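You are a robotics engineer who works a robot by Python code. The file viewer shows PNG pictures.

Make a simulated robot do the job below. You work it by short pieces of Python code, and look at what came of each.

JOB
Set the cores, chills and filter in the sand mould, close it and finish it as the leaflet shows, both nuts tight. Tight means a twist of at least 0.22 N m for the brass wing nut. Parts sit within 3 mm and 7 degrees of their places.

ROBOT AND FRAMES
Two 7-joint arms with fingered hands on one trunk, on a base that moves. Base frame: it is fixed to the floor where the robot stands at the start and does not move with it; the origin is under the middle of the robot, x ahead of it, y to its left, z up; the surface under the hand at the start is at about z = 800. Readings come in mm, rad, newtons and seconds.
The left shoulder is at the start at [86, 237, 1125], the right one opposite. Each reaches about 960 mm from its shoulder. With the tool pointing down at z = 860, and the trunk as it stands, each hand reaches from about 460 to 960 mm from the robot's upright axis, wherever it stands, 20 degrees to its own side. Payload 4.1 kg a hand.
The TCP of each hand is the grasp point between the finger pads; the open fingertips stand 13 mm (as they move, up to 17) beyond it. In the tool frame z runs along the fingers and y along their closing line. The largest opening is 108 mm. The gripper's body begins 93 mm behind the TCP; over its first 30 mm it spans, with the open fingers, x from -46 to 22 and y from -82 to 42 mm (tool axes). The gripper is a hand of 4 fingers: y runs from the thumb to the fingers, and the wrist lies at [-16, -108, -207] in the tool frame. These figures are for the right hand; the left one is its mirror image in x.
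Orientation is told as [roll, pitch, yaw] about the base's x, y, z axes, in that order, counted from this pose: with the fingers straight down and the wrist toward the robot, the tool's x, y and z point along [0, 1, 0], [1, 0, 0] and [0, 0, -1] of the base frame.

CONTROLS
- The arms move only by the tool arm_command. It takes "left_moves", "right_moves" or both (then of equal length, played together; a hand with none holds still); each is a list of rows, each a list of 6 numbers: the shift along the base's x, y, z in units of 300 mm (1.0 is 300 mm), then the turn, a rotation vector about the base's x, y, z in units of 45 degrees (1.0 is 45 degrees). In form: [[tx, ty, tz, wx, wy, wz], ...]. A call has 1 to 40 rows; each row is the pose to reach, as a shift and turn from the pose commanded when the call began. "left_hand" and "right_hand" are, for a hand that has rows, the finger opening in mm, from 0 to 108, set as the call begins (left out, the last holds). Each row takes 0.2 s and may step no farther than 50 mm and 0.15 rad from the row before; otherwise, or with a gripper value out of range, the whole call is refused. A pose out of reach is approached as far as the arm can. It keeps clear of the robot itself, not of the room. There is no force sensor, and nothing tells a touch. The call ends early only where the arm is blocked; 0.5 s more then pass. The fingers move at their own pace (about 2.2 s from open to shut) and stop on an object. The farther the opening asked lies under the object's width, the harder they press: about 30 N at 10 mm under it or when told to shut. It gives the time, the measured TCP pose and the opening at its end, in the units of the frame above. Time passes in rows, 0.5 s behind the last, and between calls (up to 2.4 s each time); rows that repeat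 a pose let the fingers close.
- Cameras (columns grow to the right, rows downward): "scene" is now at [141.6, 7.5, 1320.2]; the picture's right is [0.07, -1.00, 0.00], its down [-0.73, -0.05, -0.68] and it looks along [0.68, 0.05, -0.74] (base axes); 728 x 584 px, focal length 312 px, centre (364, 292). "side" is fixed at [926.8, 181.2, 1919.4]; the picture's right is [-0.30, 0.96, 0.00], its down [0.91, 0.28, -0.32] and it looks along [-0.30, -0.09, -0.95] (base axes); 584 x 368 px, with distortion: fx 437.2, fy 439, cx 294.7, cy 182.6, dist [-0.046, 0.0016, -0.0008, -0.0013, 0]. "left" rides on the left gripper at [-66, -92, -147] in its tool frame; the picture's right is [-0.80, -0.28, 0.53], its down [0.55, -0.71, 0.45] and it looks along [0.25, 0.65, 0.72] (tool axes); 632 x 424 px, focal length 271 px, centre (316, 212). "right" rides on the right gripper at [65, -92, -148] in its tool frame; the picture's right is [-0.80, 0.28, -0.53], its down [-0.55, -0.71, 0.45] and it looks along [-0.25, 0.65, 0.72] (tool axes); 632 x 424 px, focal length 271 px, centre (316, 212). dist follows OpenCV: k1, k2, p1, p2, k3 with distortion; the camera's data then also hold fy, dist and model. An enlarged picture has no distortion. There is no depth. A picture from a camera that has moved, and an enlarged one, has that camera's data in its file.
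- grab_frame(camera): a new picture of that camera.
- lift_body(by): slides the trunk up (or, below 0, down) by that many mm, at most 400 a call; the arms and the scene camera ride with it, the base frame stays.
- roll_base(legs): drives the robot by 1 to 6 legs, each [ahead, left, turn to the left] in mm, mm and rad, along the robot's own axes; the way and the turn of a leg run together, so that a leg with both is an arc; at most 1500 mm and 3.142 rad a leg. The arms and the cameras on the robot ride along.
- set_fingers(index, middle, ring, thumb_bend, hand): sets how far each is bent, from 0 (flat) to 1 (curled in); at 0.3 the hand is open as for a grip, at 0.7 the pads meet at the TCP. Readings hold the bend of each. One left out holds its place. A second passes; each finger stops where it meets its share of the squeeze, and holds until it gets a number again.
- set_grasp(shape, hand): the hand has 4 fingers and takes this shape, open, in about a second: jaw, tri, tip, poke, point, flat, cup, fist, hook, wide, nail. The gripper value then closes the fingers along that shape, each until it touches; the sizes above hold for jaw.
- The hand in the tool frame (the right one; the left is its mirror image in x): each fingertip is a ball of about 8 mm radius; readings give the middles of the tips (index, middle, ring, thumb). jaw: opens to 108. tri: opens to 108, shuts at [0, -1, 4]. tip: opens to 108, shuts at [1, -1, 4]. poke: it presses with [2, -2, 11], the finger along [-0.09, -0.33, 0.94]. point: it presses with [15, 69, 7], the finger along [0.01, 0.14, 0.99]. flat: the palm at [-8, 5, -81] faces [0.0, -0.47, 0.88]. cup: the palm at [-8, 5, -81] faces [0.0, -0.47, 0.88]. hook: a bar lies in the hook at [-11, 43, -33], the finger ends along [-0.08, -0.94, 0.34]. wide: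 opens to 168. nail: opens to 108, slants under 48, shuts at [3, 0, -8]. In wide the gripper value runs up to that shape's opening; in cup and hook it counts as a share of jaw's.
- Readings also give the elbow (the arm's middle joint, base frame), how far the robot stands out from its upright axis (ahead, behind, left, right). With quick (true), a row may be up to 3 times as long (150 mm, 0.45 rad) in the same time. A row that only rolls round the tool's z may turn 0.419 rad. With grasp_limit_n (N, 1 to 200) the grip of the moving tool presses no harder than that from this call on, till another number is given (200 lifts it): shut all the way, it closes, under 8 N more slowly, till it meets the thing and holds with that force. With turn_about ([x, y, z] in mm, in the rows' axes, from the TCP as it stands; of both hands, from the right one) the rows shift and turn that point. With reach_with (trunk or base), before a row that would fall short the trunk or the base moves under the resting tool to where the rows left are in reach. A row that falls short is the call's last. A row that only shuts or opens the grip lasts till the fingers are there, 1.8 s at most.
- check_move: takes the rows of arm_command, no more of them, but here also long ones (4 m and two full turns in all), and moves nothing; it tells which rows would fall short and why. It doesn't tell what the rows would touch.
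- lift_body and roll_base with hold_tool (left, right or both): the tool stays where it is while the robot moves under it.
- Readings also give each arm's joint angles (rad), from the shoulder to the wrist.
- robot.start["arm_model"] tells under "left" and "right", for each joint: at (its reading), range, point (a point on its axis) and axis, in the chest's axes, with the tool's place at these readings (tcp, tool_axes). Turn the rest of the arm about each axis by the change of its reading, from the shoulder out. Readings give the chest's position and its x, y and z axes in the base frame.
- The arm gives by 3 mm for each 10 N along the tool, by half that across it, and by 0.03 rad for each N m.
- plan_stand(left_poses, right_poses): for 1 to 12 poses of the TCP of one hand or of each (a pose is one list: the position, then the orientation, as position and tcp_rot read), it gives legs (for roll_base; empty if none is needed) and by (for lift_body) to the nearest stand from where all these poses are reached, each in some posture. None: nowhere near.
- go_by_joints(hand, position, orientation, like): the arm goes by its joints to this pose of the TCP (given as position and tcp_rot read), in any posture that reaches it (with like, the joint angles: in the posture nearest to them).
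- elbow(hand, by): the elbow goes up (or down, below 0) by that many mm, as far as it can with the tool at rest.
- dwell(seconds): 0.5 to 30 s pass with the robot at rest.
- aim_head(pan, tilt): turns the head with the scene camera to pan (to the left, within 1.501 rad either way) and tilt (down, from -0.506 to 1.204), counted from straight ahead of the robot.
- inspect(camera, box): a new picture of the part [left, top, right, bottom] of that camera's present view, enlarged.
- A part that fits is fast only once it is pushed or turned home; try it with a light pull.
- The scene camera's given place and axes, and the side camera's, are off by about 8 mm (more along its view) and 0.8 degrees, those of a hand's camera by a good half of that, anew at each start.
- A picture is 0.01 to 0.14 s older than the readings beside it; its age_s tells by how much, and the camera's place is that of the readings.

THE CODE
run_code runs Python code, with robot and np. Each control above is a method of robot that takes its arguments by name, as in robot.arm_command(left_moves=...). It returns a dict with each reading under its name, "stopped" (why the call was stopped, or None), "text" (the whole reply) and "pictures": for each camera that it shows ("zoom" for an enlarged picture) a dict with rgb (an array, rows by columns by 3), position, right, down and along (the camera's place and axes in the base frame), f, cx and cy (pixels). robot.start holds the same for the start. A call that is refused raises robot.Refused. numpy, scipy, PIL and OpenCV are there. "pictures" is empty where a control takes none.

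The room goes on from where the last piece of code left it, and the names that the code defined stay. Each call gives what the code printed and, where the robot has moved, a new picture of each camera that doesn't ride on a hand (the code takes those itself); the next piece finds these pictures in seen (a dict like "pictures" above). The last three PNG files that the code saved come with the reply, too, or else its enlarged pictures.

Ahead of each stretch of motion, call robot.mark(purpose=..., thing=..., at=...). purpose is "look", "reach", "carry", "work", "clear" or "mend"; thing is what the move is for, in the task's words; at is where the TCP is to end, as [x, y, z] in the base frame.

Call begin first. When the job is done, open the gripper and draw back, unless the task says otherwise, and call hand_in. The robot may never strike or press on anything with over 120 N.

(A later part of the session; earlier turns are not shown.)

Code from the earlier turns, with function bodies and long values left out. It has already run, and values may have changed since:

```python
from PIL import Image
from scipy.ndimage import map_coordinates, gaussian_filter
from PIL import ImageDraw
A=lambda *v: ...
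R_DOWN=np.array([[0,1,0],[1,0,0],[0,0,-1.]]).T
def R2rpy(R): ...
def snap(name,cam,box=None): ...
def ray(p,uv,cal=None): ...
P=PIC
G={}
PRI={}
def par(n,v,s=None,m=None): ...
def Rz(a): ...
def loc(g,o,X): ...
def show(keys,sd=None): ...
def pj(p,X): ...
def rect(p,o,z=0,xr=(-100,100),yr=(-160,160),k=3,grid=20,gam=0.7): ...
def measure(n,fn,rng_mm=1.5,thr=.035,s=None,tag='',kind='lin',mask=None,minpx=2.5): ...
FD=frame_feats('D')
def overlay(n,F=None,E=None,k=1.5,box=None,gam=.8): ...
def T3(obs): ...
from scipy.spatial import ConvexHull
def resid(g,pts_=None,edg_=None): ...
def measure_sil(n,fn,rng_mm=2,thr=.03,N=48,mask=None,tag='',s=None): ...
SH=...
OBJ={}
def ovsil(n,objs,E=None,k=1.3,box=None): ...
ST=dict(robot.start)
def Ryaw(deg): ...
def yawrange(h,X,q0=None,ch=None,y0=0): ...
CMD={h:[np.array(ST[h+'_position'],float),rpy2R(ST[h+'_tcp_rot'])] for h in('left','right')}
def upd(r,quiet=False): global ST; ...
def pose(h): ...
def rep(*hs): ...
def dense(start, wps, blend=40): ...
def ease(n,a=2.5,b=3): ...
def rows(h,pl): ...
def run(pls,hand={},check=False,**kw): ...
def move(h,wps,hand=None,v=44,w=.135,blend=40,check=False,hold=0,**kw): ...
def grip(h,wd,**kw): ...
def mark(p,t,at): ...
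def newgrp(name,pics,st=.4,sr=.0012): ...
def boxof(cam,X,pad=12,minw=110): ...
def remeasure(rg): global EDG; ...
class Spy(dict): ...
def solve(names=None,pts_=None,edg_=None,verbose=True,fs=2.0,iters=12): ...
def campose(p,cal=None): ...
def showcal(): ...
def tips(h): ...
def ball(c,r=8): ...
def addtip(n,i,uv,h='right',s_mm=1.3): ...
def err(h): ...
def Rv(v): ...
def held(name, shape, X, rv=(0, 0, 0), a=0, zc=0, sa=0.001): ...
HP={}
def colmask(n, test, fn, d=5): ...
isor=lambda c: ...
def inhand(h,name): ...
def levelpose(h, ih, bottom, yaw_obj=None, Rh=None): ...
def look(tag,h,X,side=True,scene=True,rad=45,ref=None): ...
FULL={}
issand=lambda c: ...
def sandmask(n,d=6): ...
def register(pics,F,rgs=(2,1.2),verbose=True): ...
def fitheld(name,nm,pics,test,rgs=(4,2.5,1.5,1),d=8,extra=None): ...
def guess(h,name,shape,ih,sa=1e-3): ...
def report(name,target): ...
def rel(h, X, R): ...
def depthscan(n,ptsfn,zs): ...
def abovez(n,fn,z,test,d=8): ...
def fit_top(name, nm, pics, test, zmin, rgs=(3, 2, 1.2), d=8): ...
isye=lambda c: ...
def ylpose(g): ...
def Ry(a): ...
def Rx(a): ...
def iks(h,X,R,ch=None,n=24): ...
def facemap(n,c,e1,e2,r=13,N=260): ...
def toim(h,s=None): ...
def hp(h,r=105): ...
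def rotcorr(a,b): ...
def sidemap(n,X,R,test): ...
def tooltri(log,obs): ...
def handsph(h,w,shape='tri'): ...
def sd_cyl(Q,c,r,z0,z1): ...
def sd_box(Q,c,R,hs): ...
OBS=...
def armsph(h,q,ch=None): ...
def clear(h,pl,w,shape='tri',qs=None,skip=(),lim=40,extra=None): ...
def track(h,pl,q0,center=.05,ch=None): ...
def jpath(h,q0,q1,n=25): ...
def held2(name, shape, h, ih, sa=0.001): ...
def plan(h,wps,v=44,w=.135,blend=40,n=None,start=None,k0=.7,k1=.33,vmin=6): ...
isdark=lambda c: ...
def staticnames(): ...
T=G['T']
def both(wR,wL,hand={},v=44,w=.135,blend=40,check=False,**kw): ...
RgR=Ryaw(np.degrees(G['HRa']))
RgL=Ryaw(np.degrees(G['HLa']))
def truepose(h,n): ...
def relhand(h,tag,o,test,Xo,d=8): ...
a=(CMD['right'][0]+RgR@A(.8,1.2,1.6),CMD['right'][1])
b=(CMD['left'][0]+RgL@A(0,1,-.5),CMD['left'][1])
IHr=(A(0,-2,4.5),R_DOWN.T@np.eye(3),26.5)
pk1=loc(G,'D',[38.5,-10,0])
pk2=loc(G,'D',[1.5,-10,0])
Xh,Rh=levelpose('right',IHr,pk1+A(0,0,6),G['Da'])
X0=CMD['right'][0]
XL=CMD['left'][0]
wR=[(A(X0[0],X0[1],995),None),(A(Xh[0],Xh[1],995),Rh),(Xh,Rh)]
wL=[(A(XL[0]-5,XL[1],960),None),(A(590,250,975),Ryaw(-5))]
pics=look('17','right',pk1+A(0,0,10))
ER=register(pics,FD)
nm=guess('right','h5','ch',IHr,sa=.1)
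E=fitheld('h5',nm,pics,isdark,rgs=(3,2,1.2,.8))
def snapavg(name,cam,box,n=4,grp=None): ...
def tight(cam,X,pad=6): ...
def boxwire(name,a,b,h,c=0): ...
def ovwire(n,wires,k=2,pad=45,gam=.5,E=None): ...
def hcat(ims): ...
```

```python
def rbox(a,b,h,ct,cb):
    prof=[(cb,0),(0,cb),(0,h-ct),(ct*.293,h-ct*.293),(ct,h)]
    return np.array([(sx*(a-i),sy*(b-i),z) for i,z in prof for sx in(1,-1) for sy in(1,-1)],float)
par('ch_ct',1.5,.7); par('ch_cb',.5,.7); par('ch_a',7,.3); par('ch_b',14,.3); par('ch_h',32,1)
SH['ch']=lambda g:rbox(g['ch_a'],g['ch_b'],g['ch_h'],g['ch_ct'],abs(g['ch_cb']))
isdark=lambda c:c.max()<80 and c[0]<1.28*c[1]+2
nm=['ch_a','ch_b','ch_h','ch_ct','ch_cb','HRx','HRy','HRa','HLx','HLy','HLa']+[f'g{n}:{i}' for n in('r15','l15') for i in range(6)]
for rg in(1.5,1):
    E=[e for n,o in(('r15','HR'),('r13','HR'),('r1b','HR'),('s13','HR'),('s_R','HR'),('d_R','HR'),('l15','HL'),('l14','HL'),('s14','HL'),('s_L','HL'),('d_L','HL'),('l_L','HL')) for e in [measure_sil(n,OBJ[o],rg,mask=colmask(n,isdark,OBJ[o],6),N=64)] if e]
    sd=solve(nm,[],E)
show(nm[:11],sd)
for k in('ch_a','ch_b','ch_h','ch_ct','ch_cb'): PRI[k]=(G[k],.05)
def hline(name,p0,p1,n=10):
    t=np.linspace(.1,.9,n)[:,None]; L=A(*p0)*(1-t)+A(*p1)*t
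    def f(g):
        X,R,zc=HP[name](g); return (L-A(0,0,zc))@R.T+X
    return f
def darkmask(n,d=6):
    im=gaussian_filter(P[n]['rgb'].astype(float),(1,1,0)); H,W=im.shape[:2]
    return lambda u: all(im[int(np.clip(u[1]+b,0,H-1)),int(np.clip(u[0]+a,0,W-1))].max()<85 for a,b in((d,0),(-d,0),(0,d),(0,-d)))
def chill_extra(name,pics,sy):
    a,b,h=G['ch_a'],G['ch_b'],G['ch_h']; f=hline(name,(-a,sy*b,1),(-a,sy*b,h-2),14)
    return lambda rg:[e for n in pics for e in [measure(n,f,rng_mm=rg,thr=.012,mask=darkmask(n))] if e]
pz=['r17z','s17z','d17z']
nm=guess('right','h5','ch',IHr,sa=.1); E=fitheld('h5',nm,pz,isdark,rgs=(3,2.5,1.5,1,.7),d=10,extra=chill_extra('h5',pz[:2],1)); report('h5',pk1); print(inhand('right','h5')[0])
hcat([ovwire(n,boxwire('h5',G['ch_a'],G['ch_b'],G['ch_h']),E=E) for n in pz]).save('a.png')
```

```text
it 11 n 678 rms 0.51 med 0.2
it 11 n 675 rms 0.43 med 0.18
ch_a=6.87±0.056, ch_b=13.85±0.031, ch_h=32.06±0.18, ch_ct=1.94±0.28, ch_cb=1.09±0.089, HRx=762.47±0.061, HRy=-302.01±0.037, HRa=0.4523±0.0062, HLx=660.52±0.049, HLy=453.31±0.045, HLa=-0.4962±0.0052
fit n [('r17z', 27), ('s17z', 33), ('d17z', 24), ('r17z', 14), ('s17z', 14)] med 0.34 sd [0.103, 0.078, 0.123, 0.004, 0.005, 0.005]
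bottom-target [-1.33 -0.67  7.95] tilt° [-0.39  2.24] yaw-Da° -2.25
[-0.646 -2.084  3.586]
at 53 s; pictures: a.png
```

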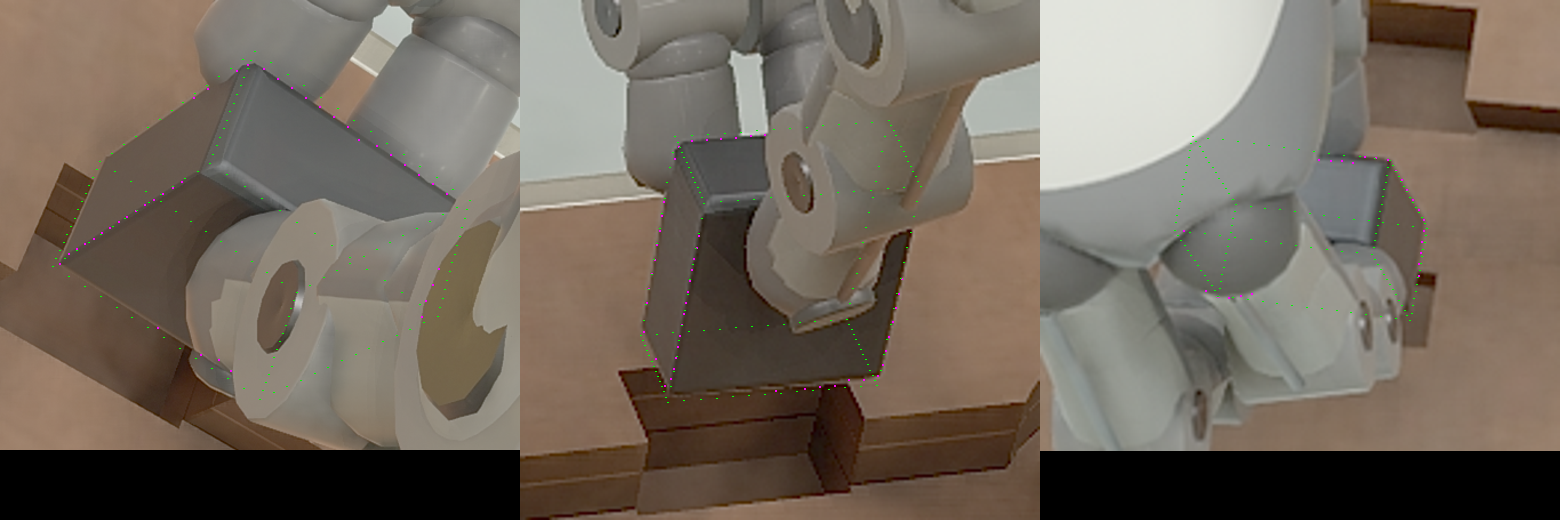

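```python
def correct(h,name,bottom,yaw=None,gain=1.):
    # commanded pose that brings the measured part upright with its bottom at 'bottom'
    Xo,Ro,zc=HP[name](G); ax=Ro[:,2]; k=np.cross(ax,[0,0,1]); D=Rv(k*gain)
    if yaw is not None:
        M=Rv(k)@Ro; D=Rz(gain*((yaw-np.arctan2(M[1,0],M[0,0])+np.pi)%(2*np.pi)-np.pi))@D
    b=Xo-ax*zc; Xm,Rm=pose(h); Xn=np.array(bottom)+D@(Xm-b)
    return CMD[h][0]+(Xn-Xm),D@CMD[h][1]
def chillfit(h,tag,name,ih,target,zmin=None):
    pics=look(tag,h,target+A(0,0,10)); register(pics,FD); nm=guess(h,name,'ch',ih,sa=.1); pz=[n+'z' for n in pics]
    for n in pz: snapavg(n,P[n[:-1]]['cam'],tight(P[n[:-1]]['cam'],OBJ[name](G)),3,grp=P[n[:-1]].get('grp'))
    E=fitheld(name,nm,pz,isdark,rgs=(2.5,1.5,1,.7),d=10,extra=chill_extra(name,pz[:2],1 if h=='right' else -1)); report(name,target); print(inhand(h,name)[0])
    hcat([ovwire(n,boxwire(name,G['ch_a'],G['ch_b'],G['ch_h']),E=E) for n in pz]).save('a.png')
IHr=inhand('right','h5')
move('right',[correct('right','h5',pk1+A(0,0,1.8),G['Da'],.85)],v=6,w=.04); rep('right')
chillfit('right','18','h5',IHr,pk1)
```

```text
t=54.2 right pos [ 649.3 -107.5  905.6] rpy° [ 0.11 -1.78 14.55] err [-0.144  1.509  0.969] [0.16 0.2  0.22] w 9.6 
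   q [1.197, 0.944, -1.211, 2.108, 0.789, -1.272, 1.25] tips [[8.6, 10.1, 3.8], [-9.8, 10.4, 4.0], [-27.0, -3.6, -70.0], [-0.8, -14.9, 2.8]] chest [4.7, 0.4, 1117.5]
r18 reg 218 0.18 [ 1.41 -0.89 -0.69] [0.12 0.08 0.05]
s18 reg 319 0.25 [ 0.05  0.09 -0.07] [-0.01  0.01 -0.01]
fit n [('r18z', 23), ('s18z', 28), ('d18z', 27), ('r18z', 13), ('s18z', 14)] med 0.27 sd [0.094, 0.083, 0.131, 0.004, 0.006, 0.005]
bottom-target [-0.65  0.48  1.55] tilt° [1.01 1.29] yaw-Da° -1.4
[-1.874 -2.83   3.785]
at 54 s; pictures: scene, side, a.png
```

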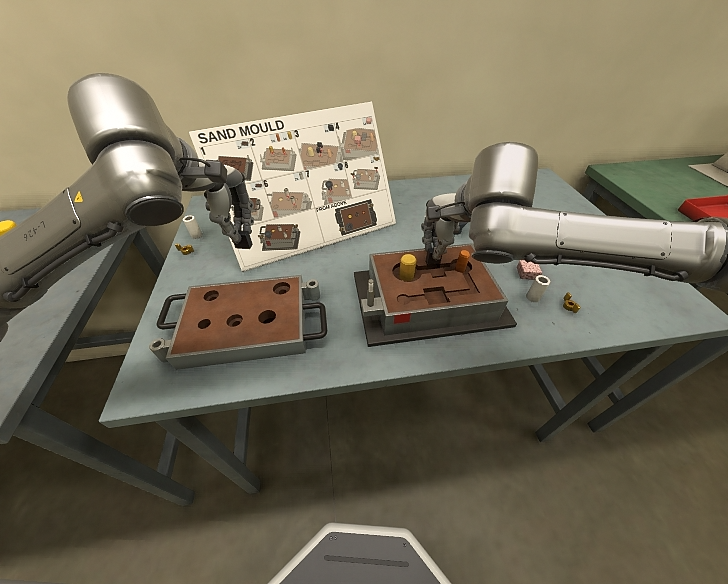

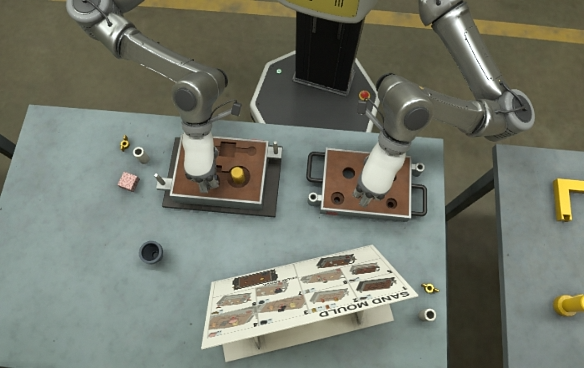

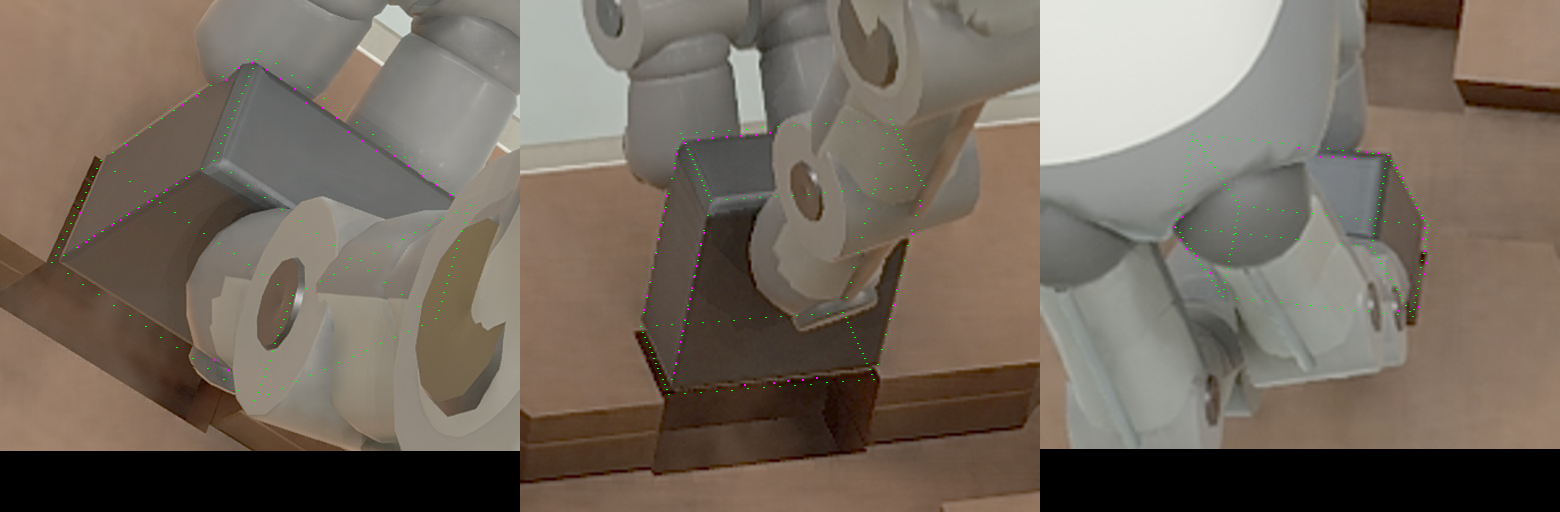

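```python
IHr=inhand('right','h5'); X0,R0_=CMD['right']; d=A(.5,-.1,0)
run({'right':[(X0+d+A(0,0,-z),R0_) for z in(1,3.5,7,11,14.5,17,18)]}); rep('right')
chillfit('right','19','h5',IHr,pk1+A(0,0,-19))
```

```text
t=56.1 right pos [ 649.9 -109.8  887.2] rpy° [ 0.11 -1.78 14.55] err [-0.044 -0.691  0.569] [0.16 0.2  0.22] w 9.7 
   q [1.168, 0.934, -1.223, 2.098, 0.75, -1.257, 1.253] tips [[8.6, 10.1, 3.8], [-9.8, 10.4, 4.0], [-27.0, -3.6, -70.0], [-0.8, -14.9, 2.8]] chest [4.7, 0.4, 1117.5]
r19 reg 207 0.15 [ 0.71 -0.35 -0.33] [0.1  0.05 0.02]
s19 reg 304 0.3 [-0.04 -0.15  0.02] [-0.02  0.01  0.01]
fit n [('r19z', 16), ('s19z', 24), ('d19z', 18), ('r19z', 13), ('s19z', 9)] med 0.63 sd [0.11, 0.1, 0.142, 0.006, 0.007, 0.006]
bottom-target [ 2.82 -0.97  3.32] tilt° [-0.69 -5.79] yaw-Da° -1.89
[-0.191 -2.772  2.748]
at 56 s; pictures: scene, side, a.png
```

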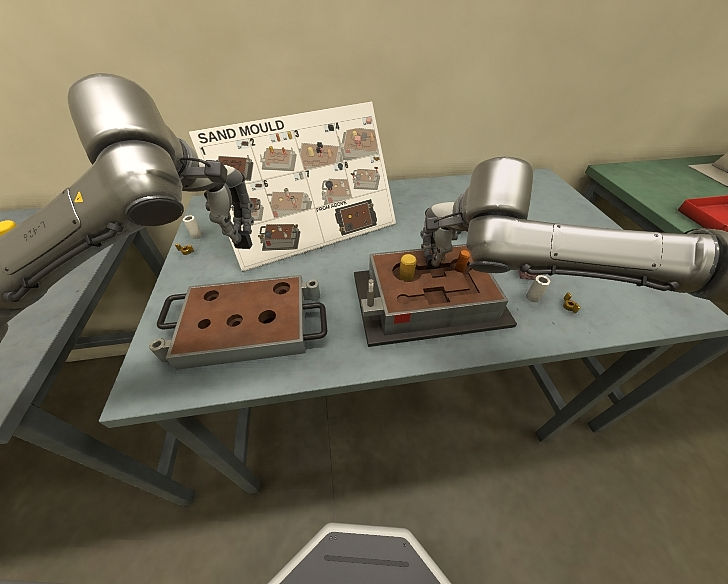

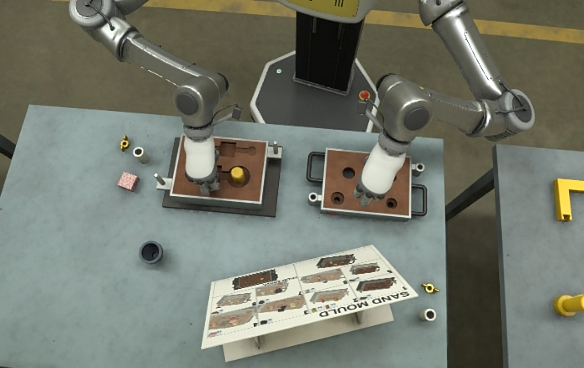

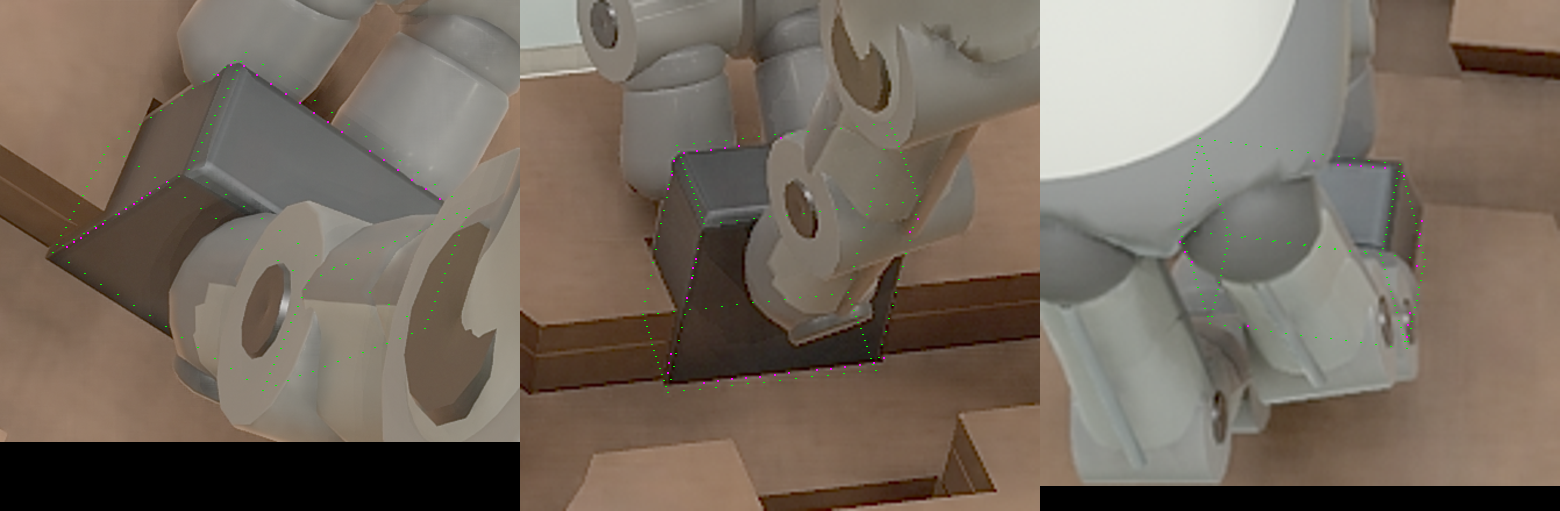

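```python
mark('clear','chill',CMD['right'][0]+A(0,0,80))
grip('right',28)
OBS['ch1']=lambda Q:sd_box(Q,loc(G,'D',[38.5,-10,-3]),Rz(G['Da']),A(7,14,16)); OBS.pop('HR'); OBS.pop('HL')
RgR=Ryaw(np.degrees(G['FIa'])+90); gR=A(G['FIx'],G['FIy'],T+24-5)-RgR@A(-.4,-2.5,3.6)
print('grasp',clear('right',[(gR,RgR)],60))
X0,R0_=CMD['right']
pR=plan('right',[(X0+A(0,0,115),None),(A(gR[0],gR[1],1000),RgR),(gR+A(0,0,30),RgR)],blend=[45,45])
IHl=(A(0,-2.5,3),R_DOWN.T@np.eye(3),26.5)
# the chill's pose in the left hand, from its camera
FULL['left']=snap('l20f','left'); nm=guess('left','h6','ch',IHl,sa=.1); snapavg('l20z','left',tight('left',OBJ['h6'](G)),3)
for k in 'xyz': PRI['h6'+k]=(G['h6'+k],1.)
E=fitheld('h6',nm,['l20z'],isdark,rgs=(2.5,1.5,1,.7),d=10,extra=chill_extra('h6',['l20z'],-1)); IHl=inhand('left','h6'); print(IHl)
ovwire('l20z',boxwire('h6',G['ch_a'],G['ch_b'],G['ch_h']),E=E).save('a.png')
Xh,Rh=levelpose('left',IHl,pk2+A(0,0,6),G['Da']); print(Xh,np.degrees(R2rpy(Rh)))
pL=plan('left',[(A(Xh[0],Xh[1],990),Rh),(Xh,Rh)],blend=35); pL=[tuple(CMD['left'])]*6+pL
def mutual(pR,pL,wR,wL,qR,qL,sR='tri',sL='tri'):
    n=max(len(pR),len(pL)); out=[]
    for i in range(n):
        S=[]
        for h,pl,w,qs,sh in(('right',pR,wR,qR,sR),('left',pL,wL,qL,sL)):
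            j=min(i,len(pl)-1); s=handsph(h,w,sh); X,R=pl[j]; S.append(np.vstack([np.c_[s[:,:3]@R.T+X,s[:,3]],armsph(h,qs[j])]))
        out.append((np.linalg.norm(S[0][:,None,:3]-S[1][None,:,:3],axis=2)-S[0][:,None,3]-S[1][None,:,3]).min())
    return np.round(out)
Q={}
for h,pl,w in(('right',pR,40),('left',pL,10)):
    Q[h],es=track(h,pl,ST[h+'_joint angles']); print(h,len(pl),Q[h][-1],es.max(),clear(h,pl[1:],w,qs=Q[h][1:]))
print(mutual(pR,pL,60,10,Q['right'],Q['left'])); print(run({'right':pR,'left':pL},check=True))
```

```text
grasp {'table': (10.6, 0, 0), 'FI': (7.5, 0, 18)}
fit n [('l20z', 22), ('l20z', 12)] med 0.52 sd [0.594, 0.287, 0.718, 0.009, 0.02, 0.009]
(array([-0.455, -2.716,  2.306]), array([[ 0.126,  0.988,  0.088],
       [ 0.976, -0.139,  0.169],
       [ 0.179,  0.064, -0.982]]), 26.5)
[ 613.322 -117.538  908.951] [ 5.103 -9.719  4.298]
right 22 [ 1.111  0.988 -0.902  1.167  1.994 -1.428 -1.249] 0.003196844195731046 {'drag': (25.8, 0, 18), 'FI': (18.2, 20, 18), 'orange': (34.7, 0, 18), 'ch1': (19.4, 0, 18)}
left 22 [ 1.815  0.336 -1.762  1.856  0.948 -1.47   2.099] 0.015665987576462904 {'drag': (22.3, 20, 18), 'orange': (25.5, 20, 2), 'yellow': (28.8, 20, 7), 'ch1': (17.1, 20, 0)}
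[226. 221. 214. 221. 249. 281. 312. 330. 330. 314. 293. 272. 251. 224. 201. 173. 160. 160. 160. 160. 160. 160.]
every row is in reach
left fingertips at the last pose, as now bent (base frame): [[624.0, -126.0, 907.0], [621.0, -107.0, 908.0], [594.0, -99.0, 981.0], [597.0, -119.0, 904.0]]
right fingertips at the last pose, as now bent (base frame): [[691.0, -320.0, 851.0], [710.0, -320.0, 851.0], [728.0, -350.0, 915.0], [703.0, -365.0, 852.0]]
at 58 s; pictures: scene, side, a.png
```

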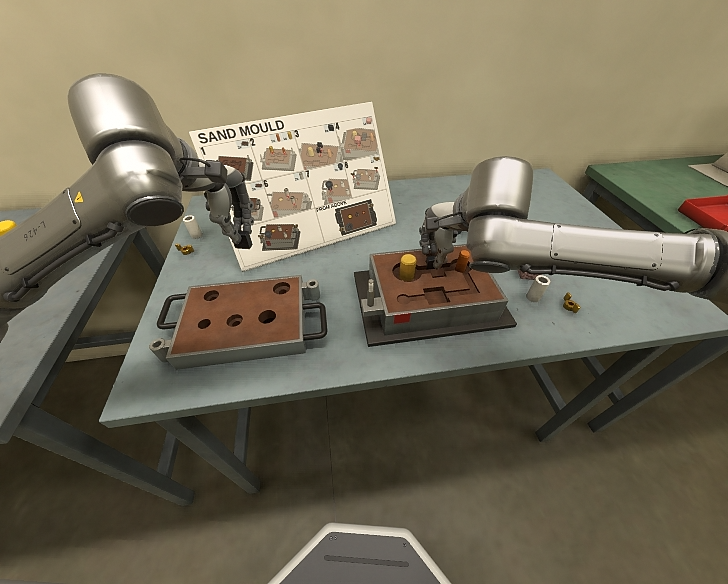

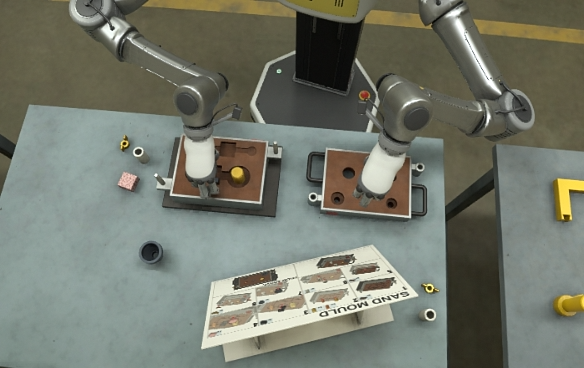

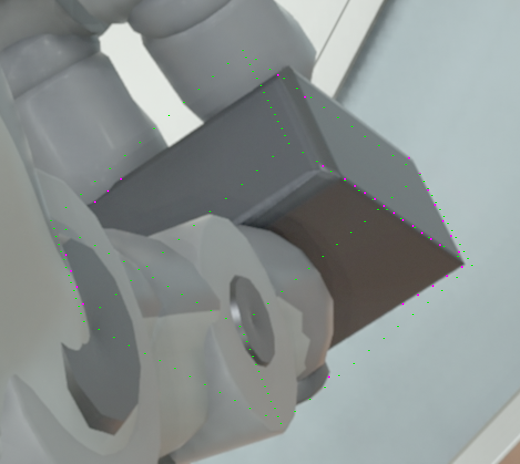

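```python
def handsph_now(h):
    t=np.array(ST[h+'_fingertips'],float); sg=1 if h=='right' else -1; S=[]
    def chain(pts_):
        for a,b in zip(pts_[:-1],pts_[1:]): S.extend(np.linspace(a,b,5))
    for i in range(3):
        x,y,z=t[i]
        if z>-20: chain([A(x,y,z,8),A(x+2*sg*(i==0),y+6,-13,11.5),A(x+2*sg*(i==0),28+.66*(y-11),-40,13),A(x,25,-88,14)])
        else: chain([A(x,y,z,8),A(x,0,-45,11),A(x-4*sg,22,-42,13),A(x-5*sg,22,-86,14)])
    x,y,z=t[3]; chain([A(x,y-1,z,9.5),A(x,y-13,-21,13.5),A(x+sg,-45+.15*(y+16),-59,19),A(0,-35,-92,25)])
    for s in [(-12,0,-105,34),(-14,-35,-130,36),(-16,-65,-152,47),(-16,-108,-207,56),(68,-100,-157,26)]: S.append(A(s[0]*sg,*s[1:]))
    S=np.array(S); X,R=pose(h); return np.c_[S[:,:3]@R.T+X,S[:,3]]
def occmask(n,Xo,S,infl=1.,zmin=None,axis=None):
    c,_=campose(P[n]); S=S[np.linalg.norm(S[:,:3]-c,axis=1)>S[:,3]+15]; D=np.linalg.norm(Xo-c)
    def m(u):
        _,d=ray(P[n],u); t=(S[:,:3]-c)@d; r=np.linalg.norm(S[:,:3]-c-t[:,None]*d,axis=1)
        return not np.any((r<S[:,3]+infl)&(t<D-2))
    return m
def silz(p,X,u):
    # height of the outline at picture point u
    q=pj(p,X); hv=ConvexHull(q).vertices; a=q[hv]; b=np.roll(a,-1,0); t=np.clip(((u-a)*(b-a)).sum(1)/((b-a)**2).sum(1),0,1); j=np.linalg.norm(a+t[:,None]*(b-a)-u,axis=1).argmin()
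    return X[hv[j]]*(1-t[j])+X[np.roll(hv,-1)[j]]*t[j]
def fitgeo(name,nm,pics,hs,rgs=(2.5,1.5,1,.7),zmin=None,extra=None,thr=.02,more=None,N=90):
    S=np.vstack([handsph_now(h) for h in hs]+([more] if more is not None else [])) if hs else np.zeros((0,4))
    for rg in rgs:
        E=[]; X=OBJ[name](G)
        for n in pics:
            c,_=campose(P[n]); SS=S[np.linalg.norm(S[:,:3]-c,axis=1)>S[:,3]+15]
            def m(u):
                W=silz(P[n],X,u)
                if zmin is not None and W[2]<zmin: return False
                D=np.linalg.norm(W-c); d=(W-c)/D; t=(SS[:,:3]-c)@d; r=np.linalg.norm(SS[:,:3]-c-t[:,None]*d,axis=1)
                return not np.any((r<SS[:,3]+.5)&(t<D-1))
            e=measure_sil(n,OBJ[name],rg,thr=thr,mask=m,N=N)
            if e: E.append(e)
        E+=extra(rg) if extra else []
        sd=solve(nm,[],E,verbose=False)
    r=resid(G,[],E); print('fit n',[(e['pic'],len(e['uv'])) for e in E],'med',np.median(abs(r)).round(2),'sd',[round(float(sd[k]),3) for k in nm])
    return E
IHl=(A(0,-2.5,3),R_DOWN.T@np.eye(3),26.5)
nm=guess('left','h6','ch',IHl,sa=.05)
for cam,n in(('scene','s20z'),('side','d20z')): FULL[cam]=snap(n+'f',cam); snapavg(n,cam,tight(cam,OBJ['h6'](G)),3)
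pz=['l20z','s20z','d20z']
E=fitgeo('h6',nm,pz,['left'],extra=chill_extra('h6',['l20z'],-1)); IHl=inhand('left','h6'); print(IHl)
hcat([ovwire(n,boxwire('h6',G['ch_a'],G['ch_b'],G['ch_h']),E=E) for n in pz]).save('a.png')
```

```text
fit n [('l20z', 54), ('s20z', 63), ('l20z', 13)] med 0.51 sd [0.2, 0.116, 0.175, 0.006, 0.011, 0.006]
(array([-2.087, -4.179,  3.   ]), array([[ 0.076,  0.997, -0.008],
       [ 0.997, -0.076,  0.011],
       [ 0.01 , -0.009, -1.   ]]), 26.5)
at 58 s; pictures: a.png
```

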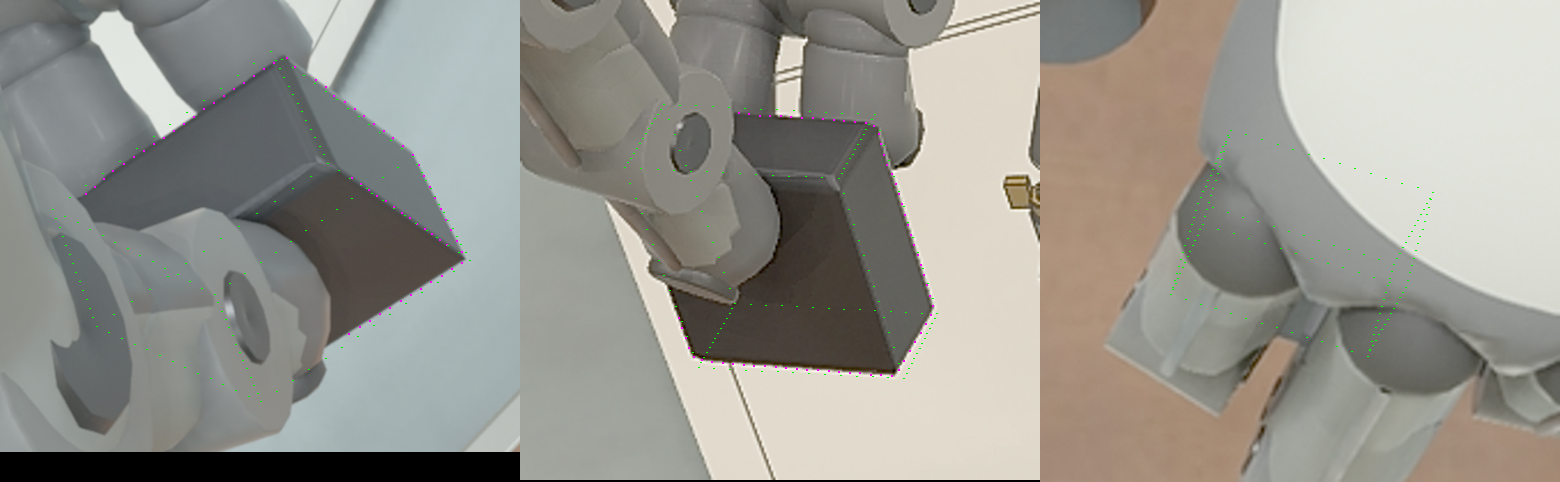

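```python
Xh,Rh=levelpose('left',IHl,pk2+A(0,0,4.5),G['Da']); print(Xh,np.degrees(R2rpy(Rh)))
pL=plan('left',[(A(Xh[0],Xh[1],990),Rh),(Xh,Rh)],blend=35); pL=[tuple(CMD['left'])]*5+pL
mark('carry','second chill',Xh-A(0,0,21))
run({'right':pR,'left':pL},{'right':62}); rep('right','left')
def chillfit(h,tag,name,ih,target,zmin=None,sa=.05):
    pics=look(tag,h,target+A(0,0,10)); register(pics,FD); nm=guess(h,name,'ch',ih,sa=sa); pz=[n+'z' for n in pics]
    for n in pz: snapavg(n,P[n[:-1]]['cam'],tight(P[n[:-1]]['cam'],OBJ[name](G)),3,grp=P[n[:-1]].get('grp'))
    E=fitgeo(name,nm,pz,[h],zmin=zmin,extra=chill_extra(name,pz[:1],1 if h=='right' else -1),more=MORE); report(name,target); print(inhand(h,name)[0])
    hcat([ovwire(n,boxwire(name,G['ch_a'],G['ch_b'],G['ch_h']),E=E) for n in pz]).save('a.png')
MORE=np.array([(*loc(G,'D',[20,50,z]),16) for z in(0,10,20)]+[(*loc(G,'D',[20,-65,z]),11) for z in(0,8,16,24)])
chillfit('left','21','h6',IHl,pk2)
overlay('l21',FD,k=1.2).save('b.png')
```

```text
[ 614.874 -115.284  907.719] [-0.458 -0.626  8.063]
t=63.4 right pos [ 701.8 -341.6  854.6] rpy° [ 0.    0.11 90.81] err [ 0.346  0.426 -0.065] [-0.11 -0.    0.24] w 60.2 
   q [1.098, 1.0, -0.888, 1.203, 1.984, -1.422, -1.234] tips [[9.8, 38.1, 4.2], [-9.6, 38.6, 3.7], [-26.7, -8.3, -60.2], [-3.8, -38.6, 3.3]] chest [5.9, -1.8, 1121.1]
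t=63.4 left pos [ 613.7 -116.6  908.1] rpy° [-0.4  -0.4   8.08] err [-1.174 -1.316  0.381] [0.02 0.23 0.02] w 9.5 
   q [1.473, 0.344, -1.36, 1.817, 0.843, -1.702, 1.878] tips [[-10.0, 10.1, 3.7], [9.3, 9.1, 4.0], [26.9, -4.8, -70.7], [-0.1, -15.9, 3.4]] chest [5.9, -1.8, 1121.1]
l21 reg 207 0.33 [-0.23  1.    0.5 ] [-0.06 -0.02 -0.08]
s21 reg 221 0.22 [-0.19 -0.34  0.3 ] [-0.05  0.02 -0.05]
fit n [('l21z', 34), ('s21z', 31), ('l21z', 13)] med 0.54 sd [0.231, 0.225, 0.231, 0.01, 0.012, 0.008]
bottom-target [0.54 0.75 5.34] tilt° [ 0.97 -5.23] yaw-Da° 2.07
[-0.392 -4.629  2.652]
at 63 s; pictures: scene, side, a.png, b.png
```

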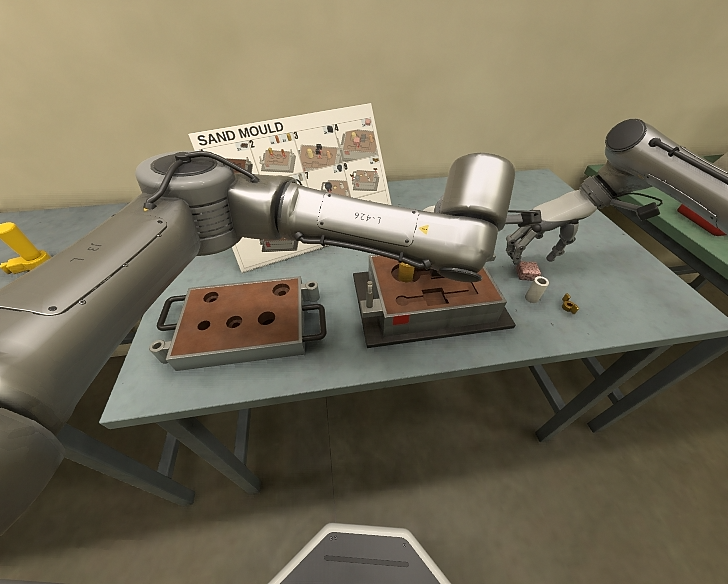

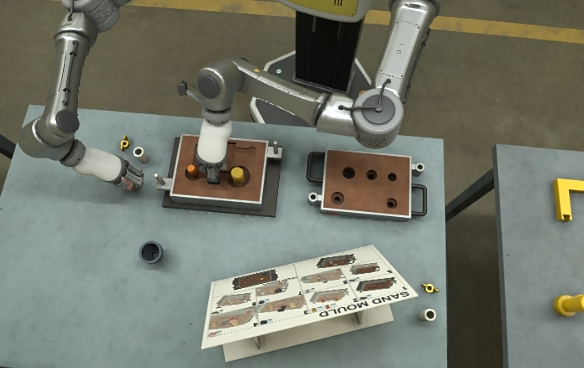

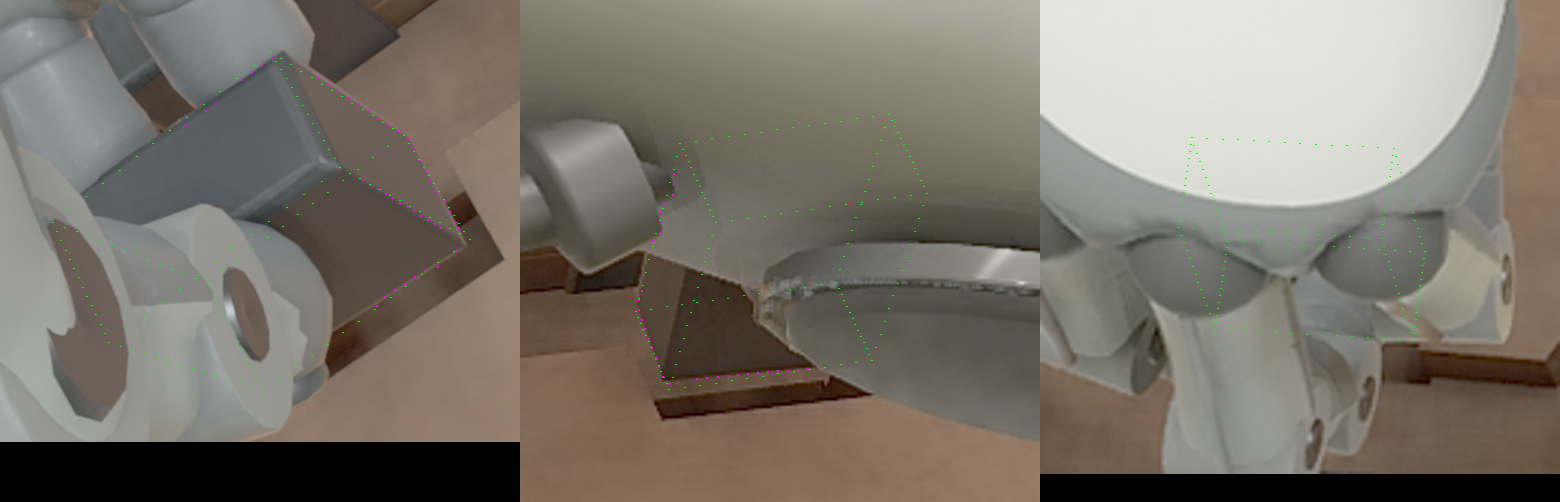

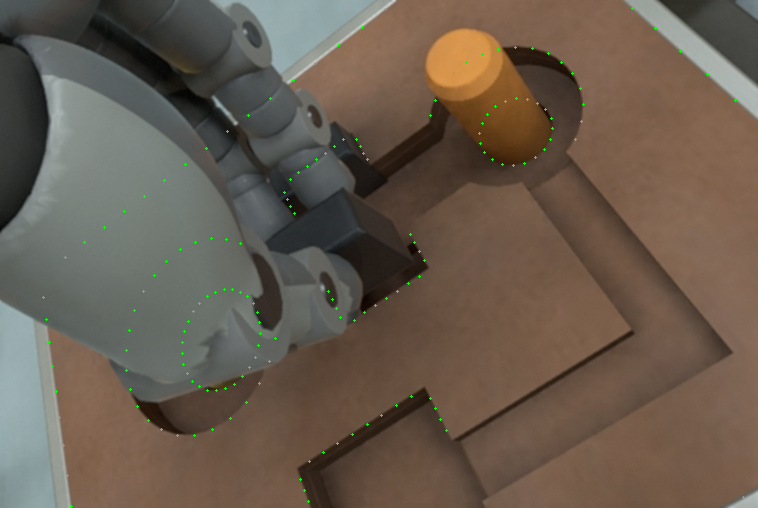

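```python
def guess_true(h,pic,name,shape,ih,st=.7,sr=.015):
    X,R=truepose(h,pic); t,Ro,zc=ih; M=R@Ro; ax=M[:,2]; rv=np.cross([0,0,1],ax); M2=Rv(-rv)@M
    nm=held(name,shape,X+R@t,rv,np.arctan2(M2[1,0],M2[0,0]),zc)
    for k in nm: PRI[k]=(G[k],st if k[-1] in 'xyz' else sr)
    return nm
def inhand_true(h,pic,name):
    X,R=truepose(h,pic); Xo,Ro,zc=HP[name](G); return R.T@(Xo-X),R.T@Ro,zc
nm=guess_true('left','l21','h6','ch',IHl,.5,.006); report('h6',pk2)
W0=boxwire('h6',G['ch_a'],G['ch_b'],G['ch_h'])
def sc_extra(rg):
    X=OBJ['h6'](G); p=P['s21z']
    e=measure_sil('s21z',OBJ['h6'],rg,thr=.02,N=90,mask=lambda u:(lambda W:W[2]<HP['h6'](G)[0][2]-20 and (W-pk2)@Rz(G['Da'])[:,1]>-3)(silz(p,X,u)))
    return ([e] if e else [])+chill_extra('h6',['l21z'],-1)(rg)
E=fitgeo('h6',nm,['l21z'],['left'],rgs=(1.2,.8,.6),extra=sc_extra); report('h6',pk2); print(inhand_true('left','l21','h6'))
pkw=[loc(G,'D',[[1.5+a0*7.55,-10+b0*14.6,0],[1.5+a1*7.55,-10+b1*14.6,0]]) for a0,b0,a1,b1 in((-1,-1,-1,1),(-1,1,1,1),(-1,-1,1,-1))]
hcat([ovwire(n,W0+pkw) for n in('l21z','s21z')]).save('a.png')
hcat([ovwire(n,boxwire('h6',G['ch_a'],G['ch_b'],G['ch_h'])+pkw,E=E) for n in('l21z','s21z')]).save('b.png')
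```

```text
bottom-target [-1.89 -0.44  4.16] tilt° [0.   0.25] yaw-Da° 0.11
fit n [('l21z', 35), ('s21z', 21), ('l21z', 13)] med 0.55 sd [0.162, 0.109, 0.197, 0.004, 0.005, 0.005]
bottom-target [-1.3   0.12  4.07] tilt° [-0.45  0.51] yaw-Da° 0.77
(array([-1.428, -3.37 ,  3.094]), array([[ 0.088,  0.996, -0.001],
       [ 0.996, -0.088,  0.017],
       [ 0.017, -0.002, -1.   ]]), 26.5)
at 63 s; pictures: a.png, b.png
```

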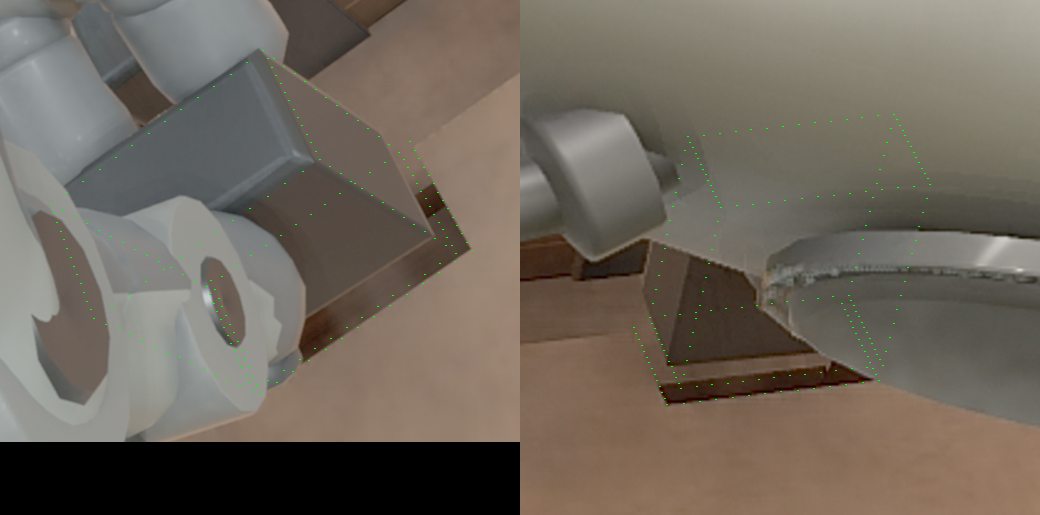

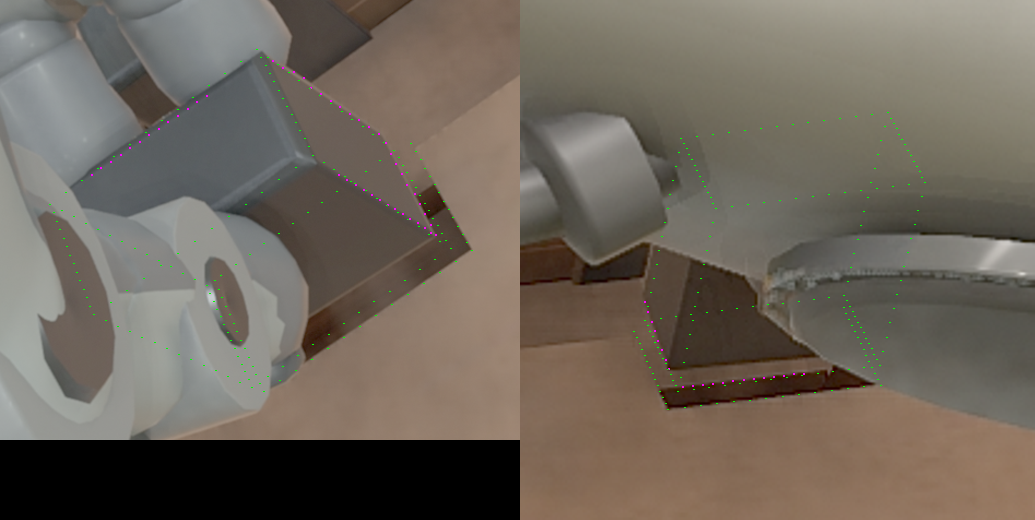

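```python
def crop(n,box,k=4,gam=.5,step=20):
    box=tuple(int(v) for v in box); im=overlay(n,None,None,k,box,gam); d=ImageDraw.Draw(im)
    for x in range((box[0]//step+1)*step,box[2],step):
        d.text(((x-box[0])*k-8,0),str(x),fill=(0,255,255))
        for y in range((box[1]//step+1)*step,box[3],step): d.point([((x-box[0])*k+i,(y-box[1])*k+j) for i,j in((0,0),(1,0),(-1,0),(0,1),(0,-1))],fill=(0,255,0))
    for y in range((box[1]//step+1)*step,box[3],step): d.text((0,(y-box[1])*k-5),str(y),fill=(0,255,255))
    return im
def cropw(n,X,pad=25,k=None,**kw):
    q=pj(P[n],X); H,W=P[n]['rgb'].shape[:2]; box=(*np.maximum(q.min(0)-pad,0),*np.minimum(q.max(0)+pad,[W,H])); print(n,np.array(box).astype(int))
    return crop(n,box,k or int(max(2,min(6,760//max(box[2]-box[0],box[3]-box[1])))),**kw)
cropw('l21z',OBJ['h6'](G),k=3).save('a.png'); cropw('s21z',OBJ['h6'](G),k=5).save('b.png'); cropw('s14',OBJ['HL'](G),k=6).save('c.png')
```

```text
l21z [105  44 510 395]
s21z [276 215 436 372]
s14 [321 237 478 389]
at 63 s; pictures: a.png, b.png, c.png
```

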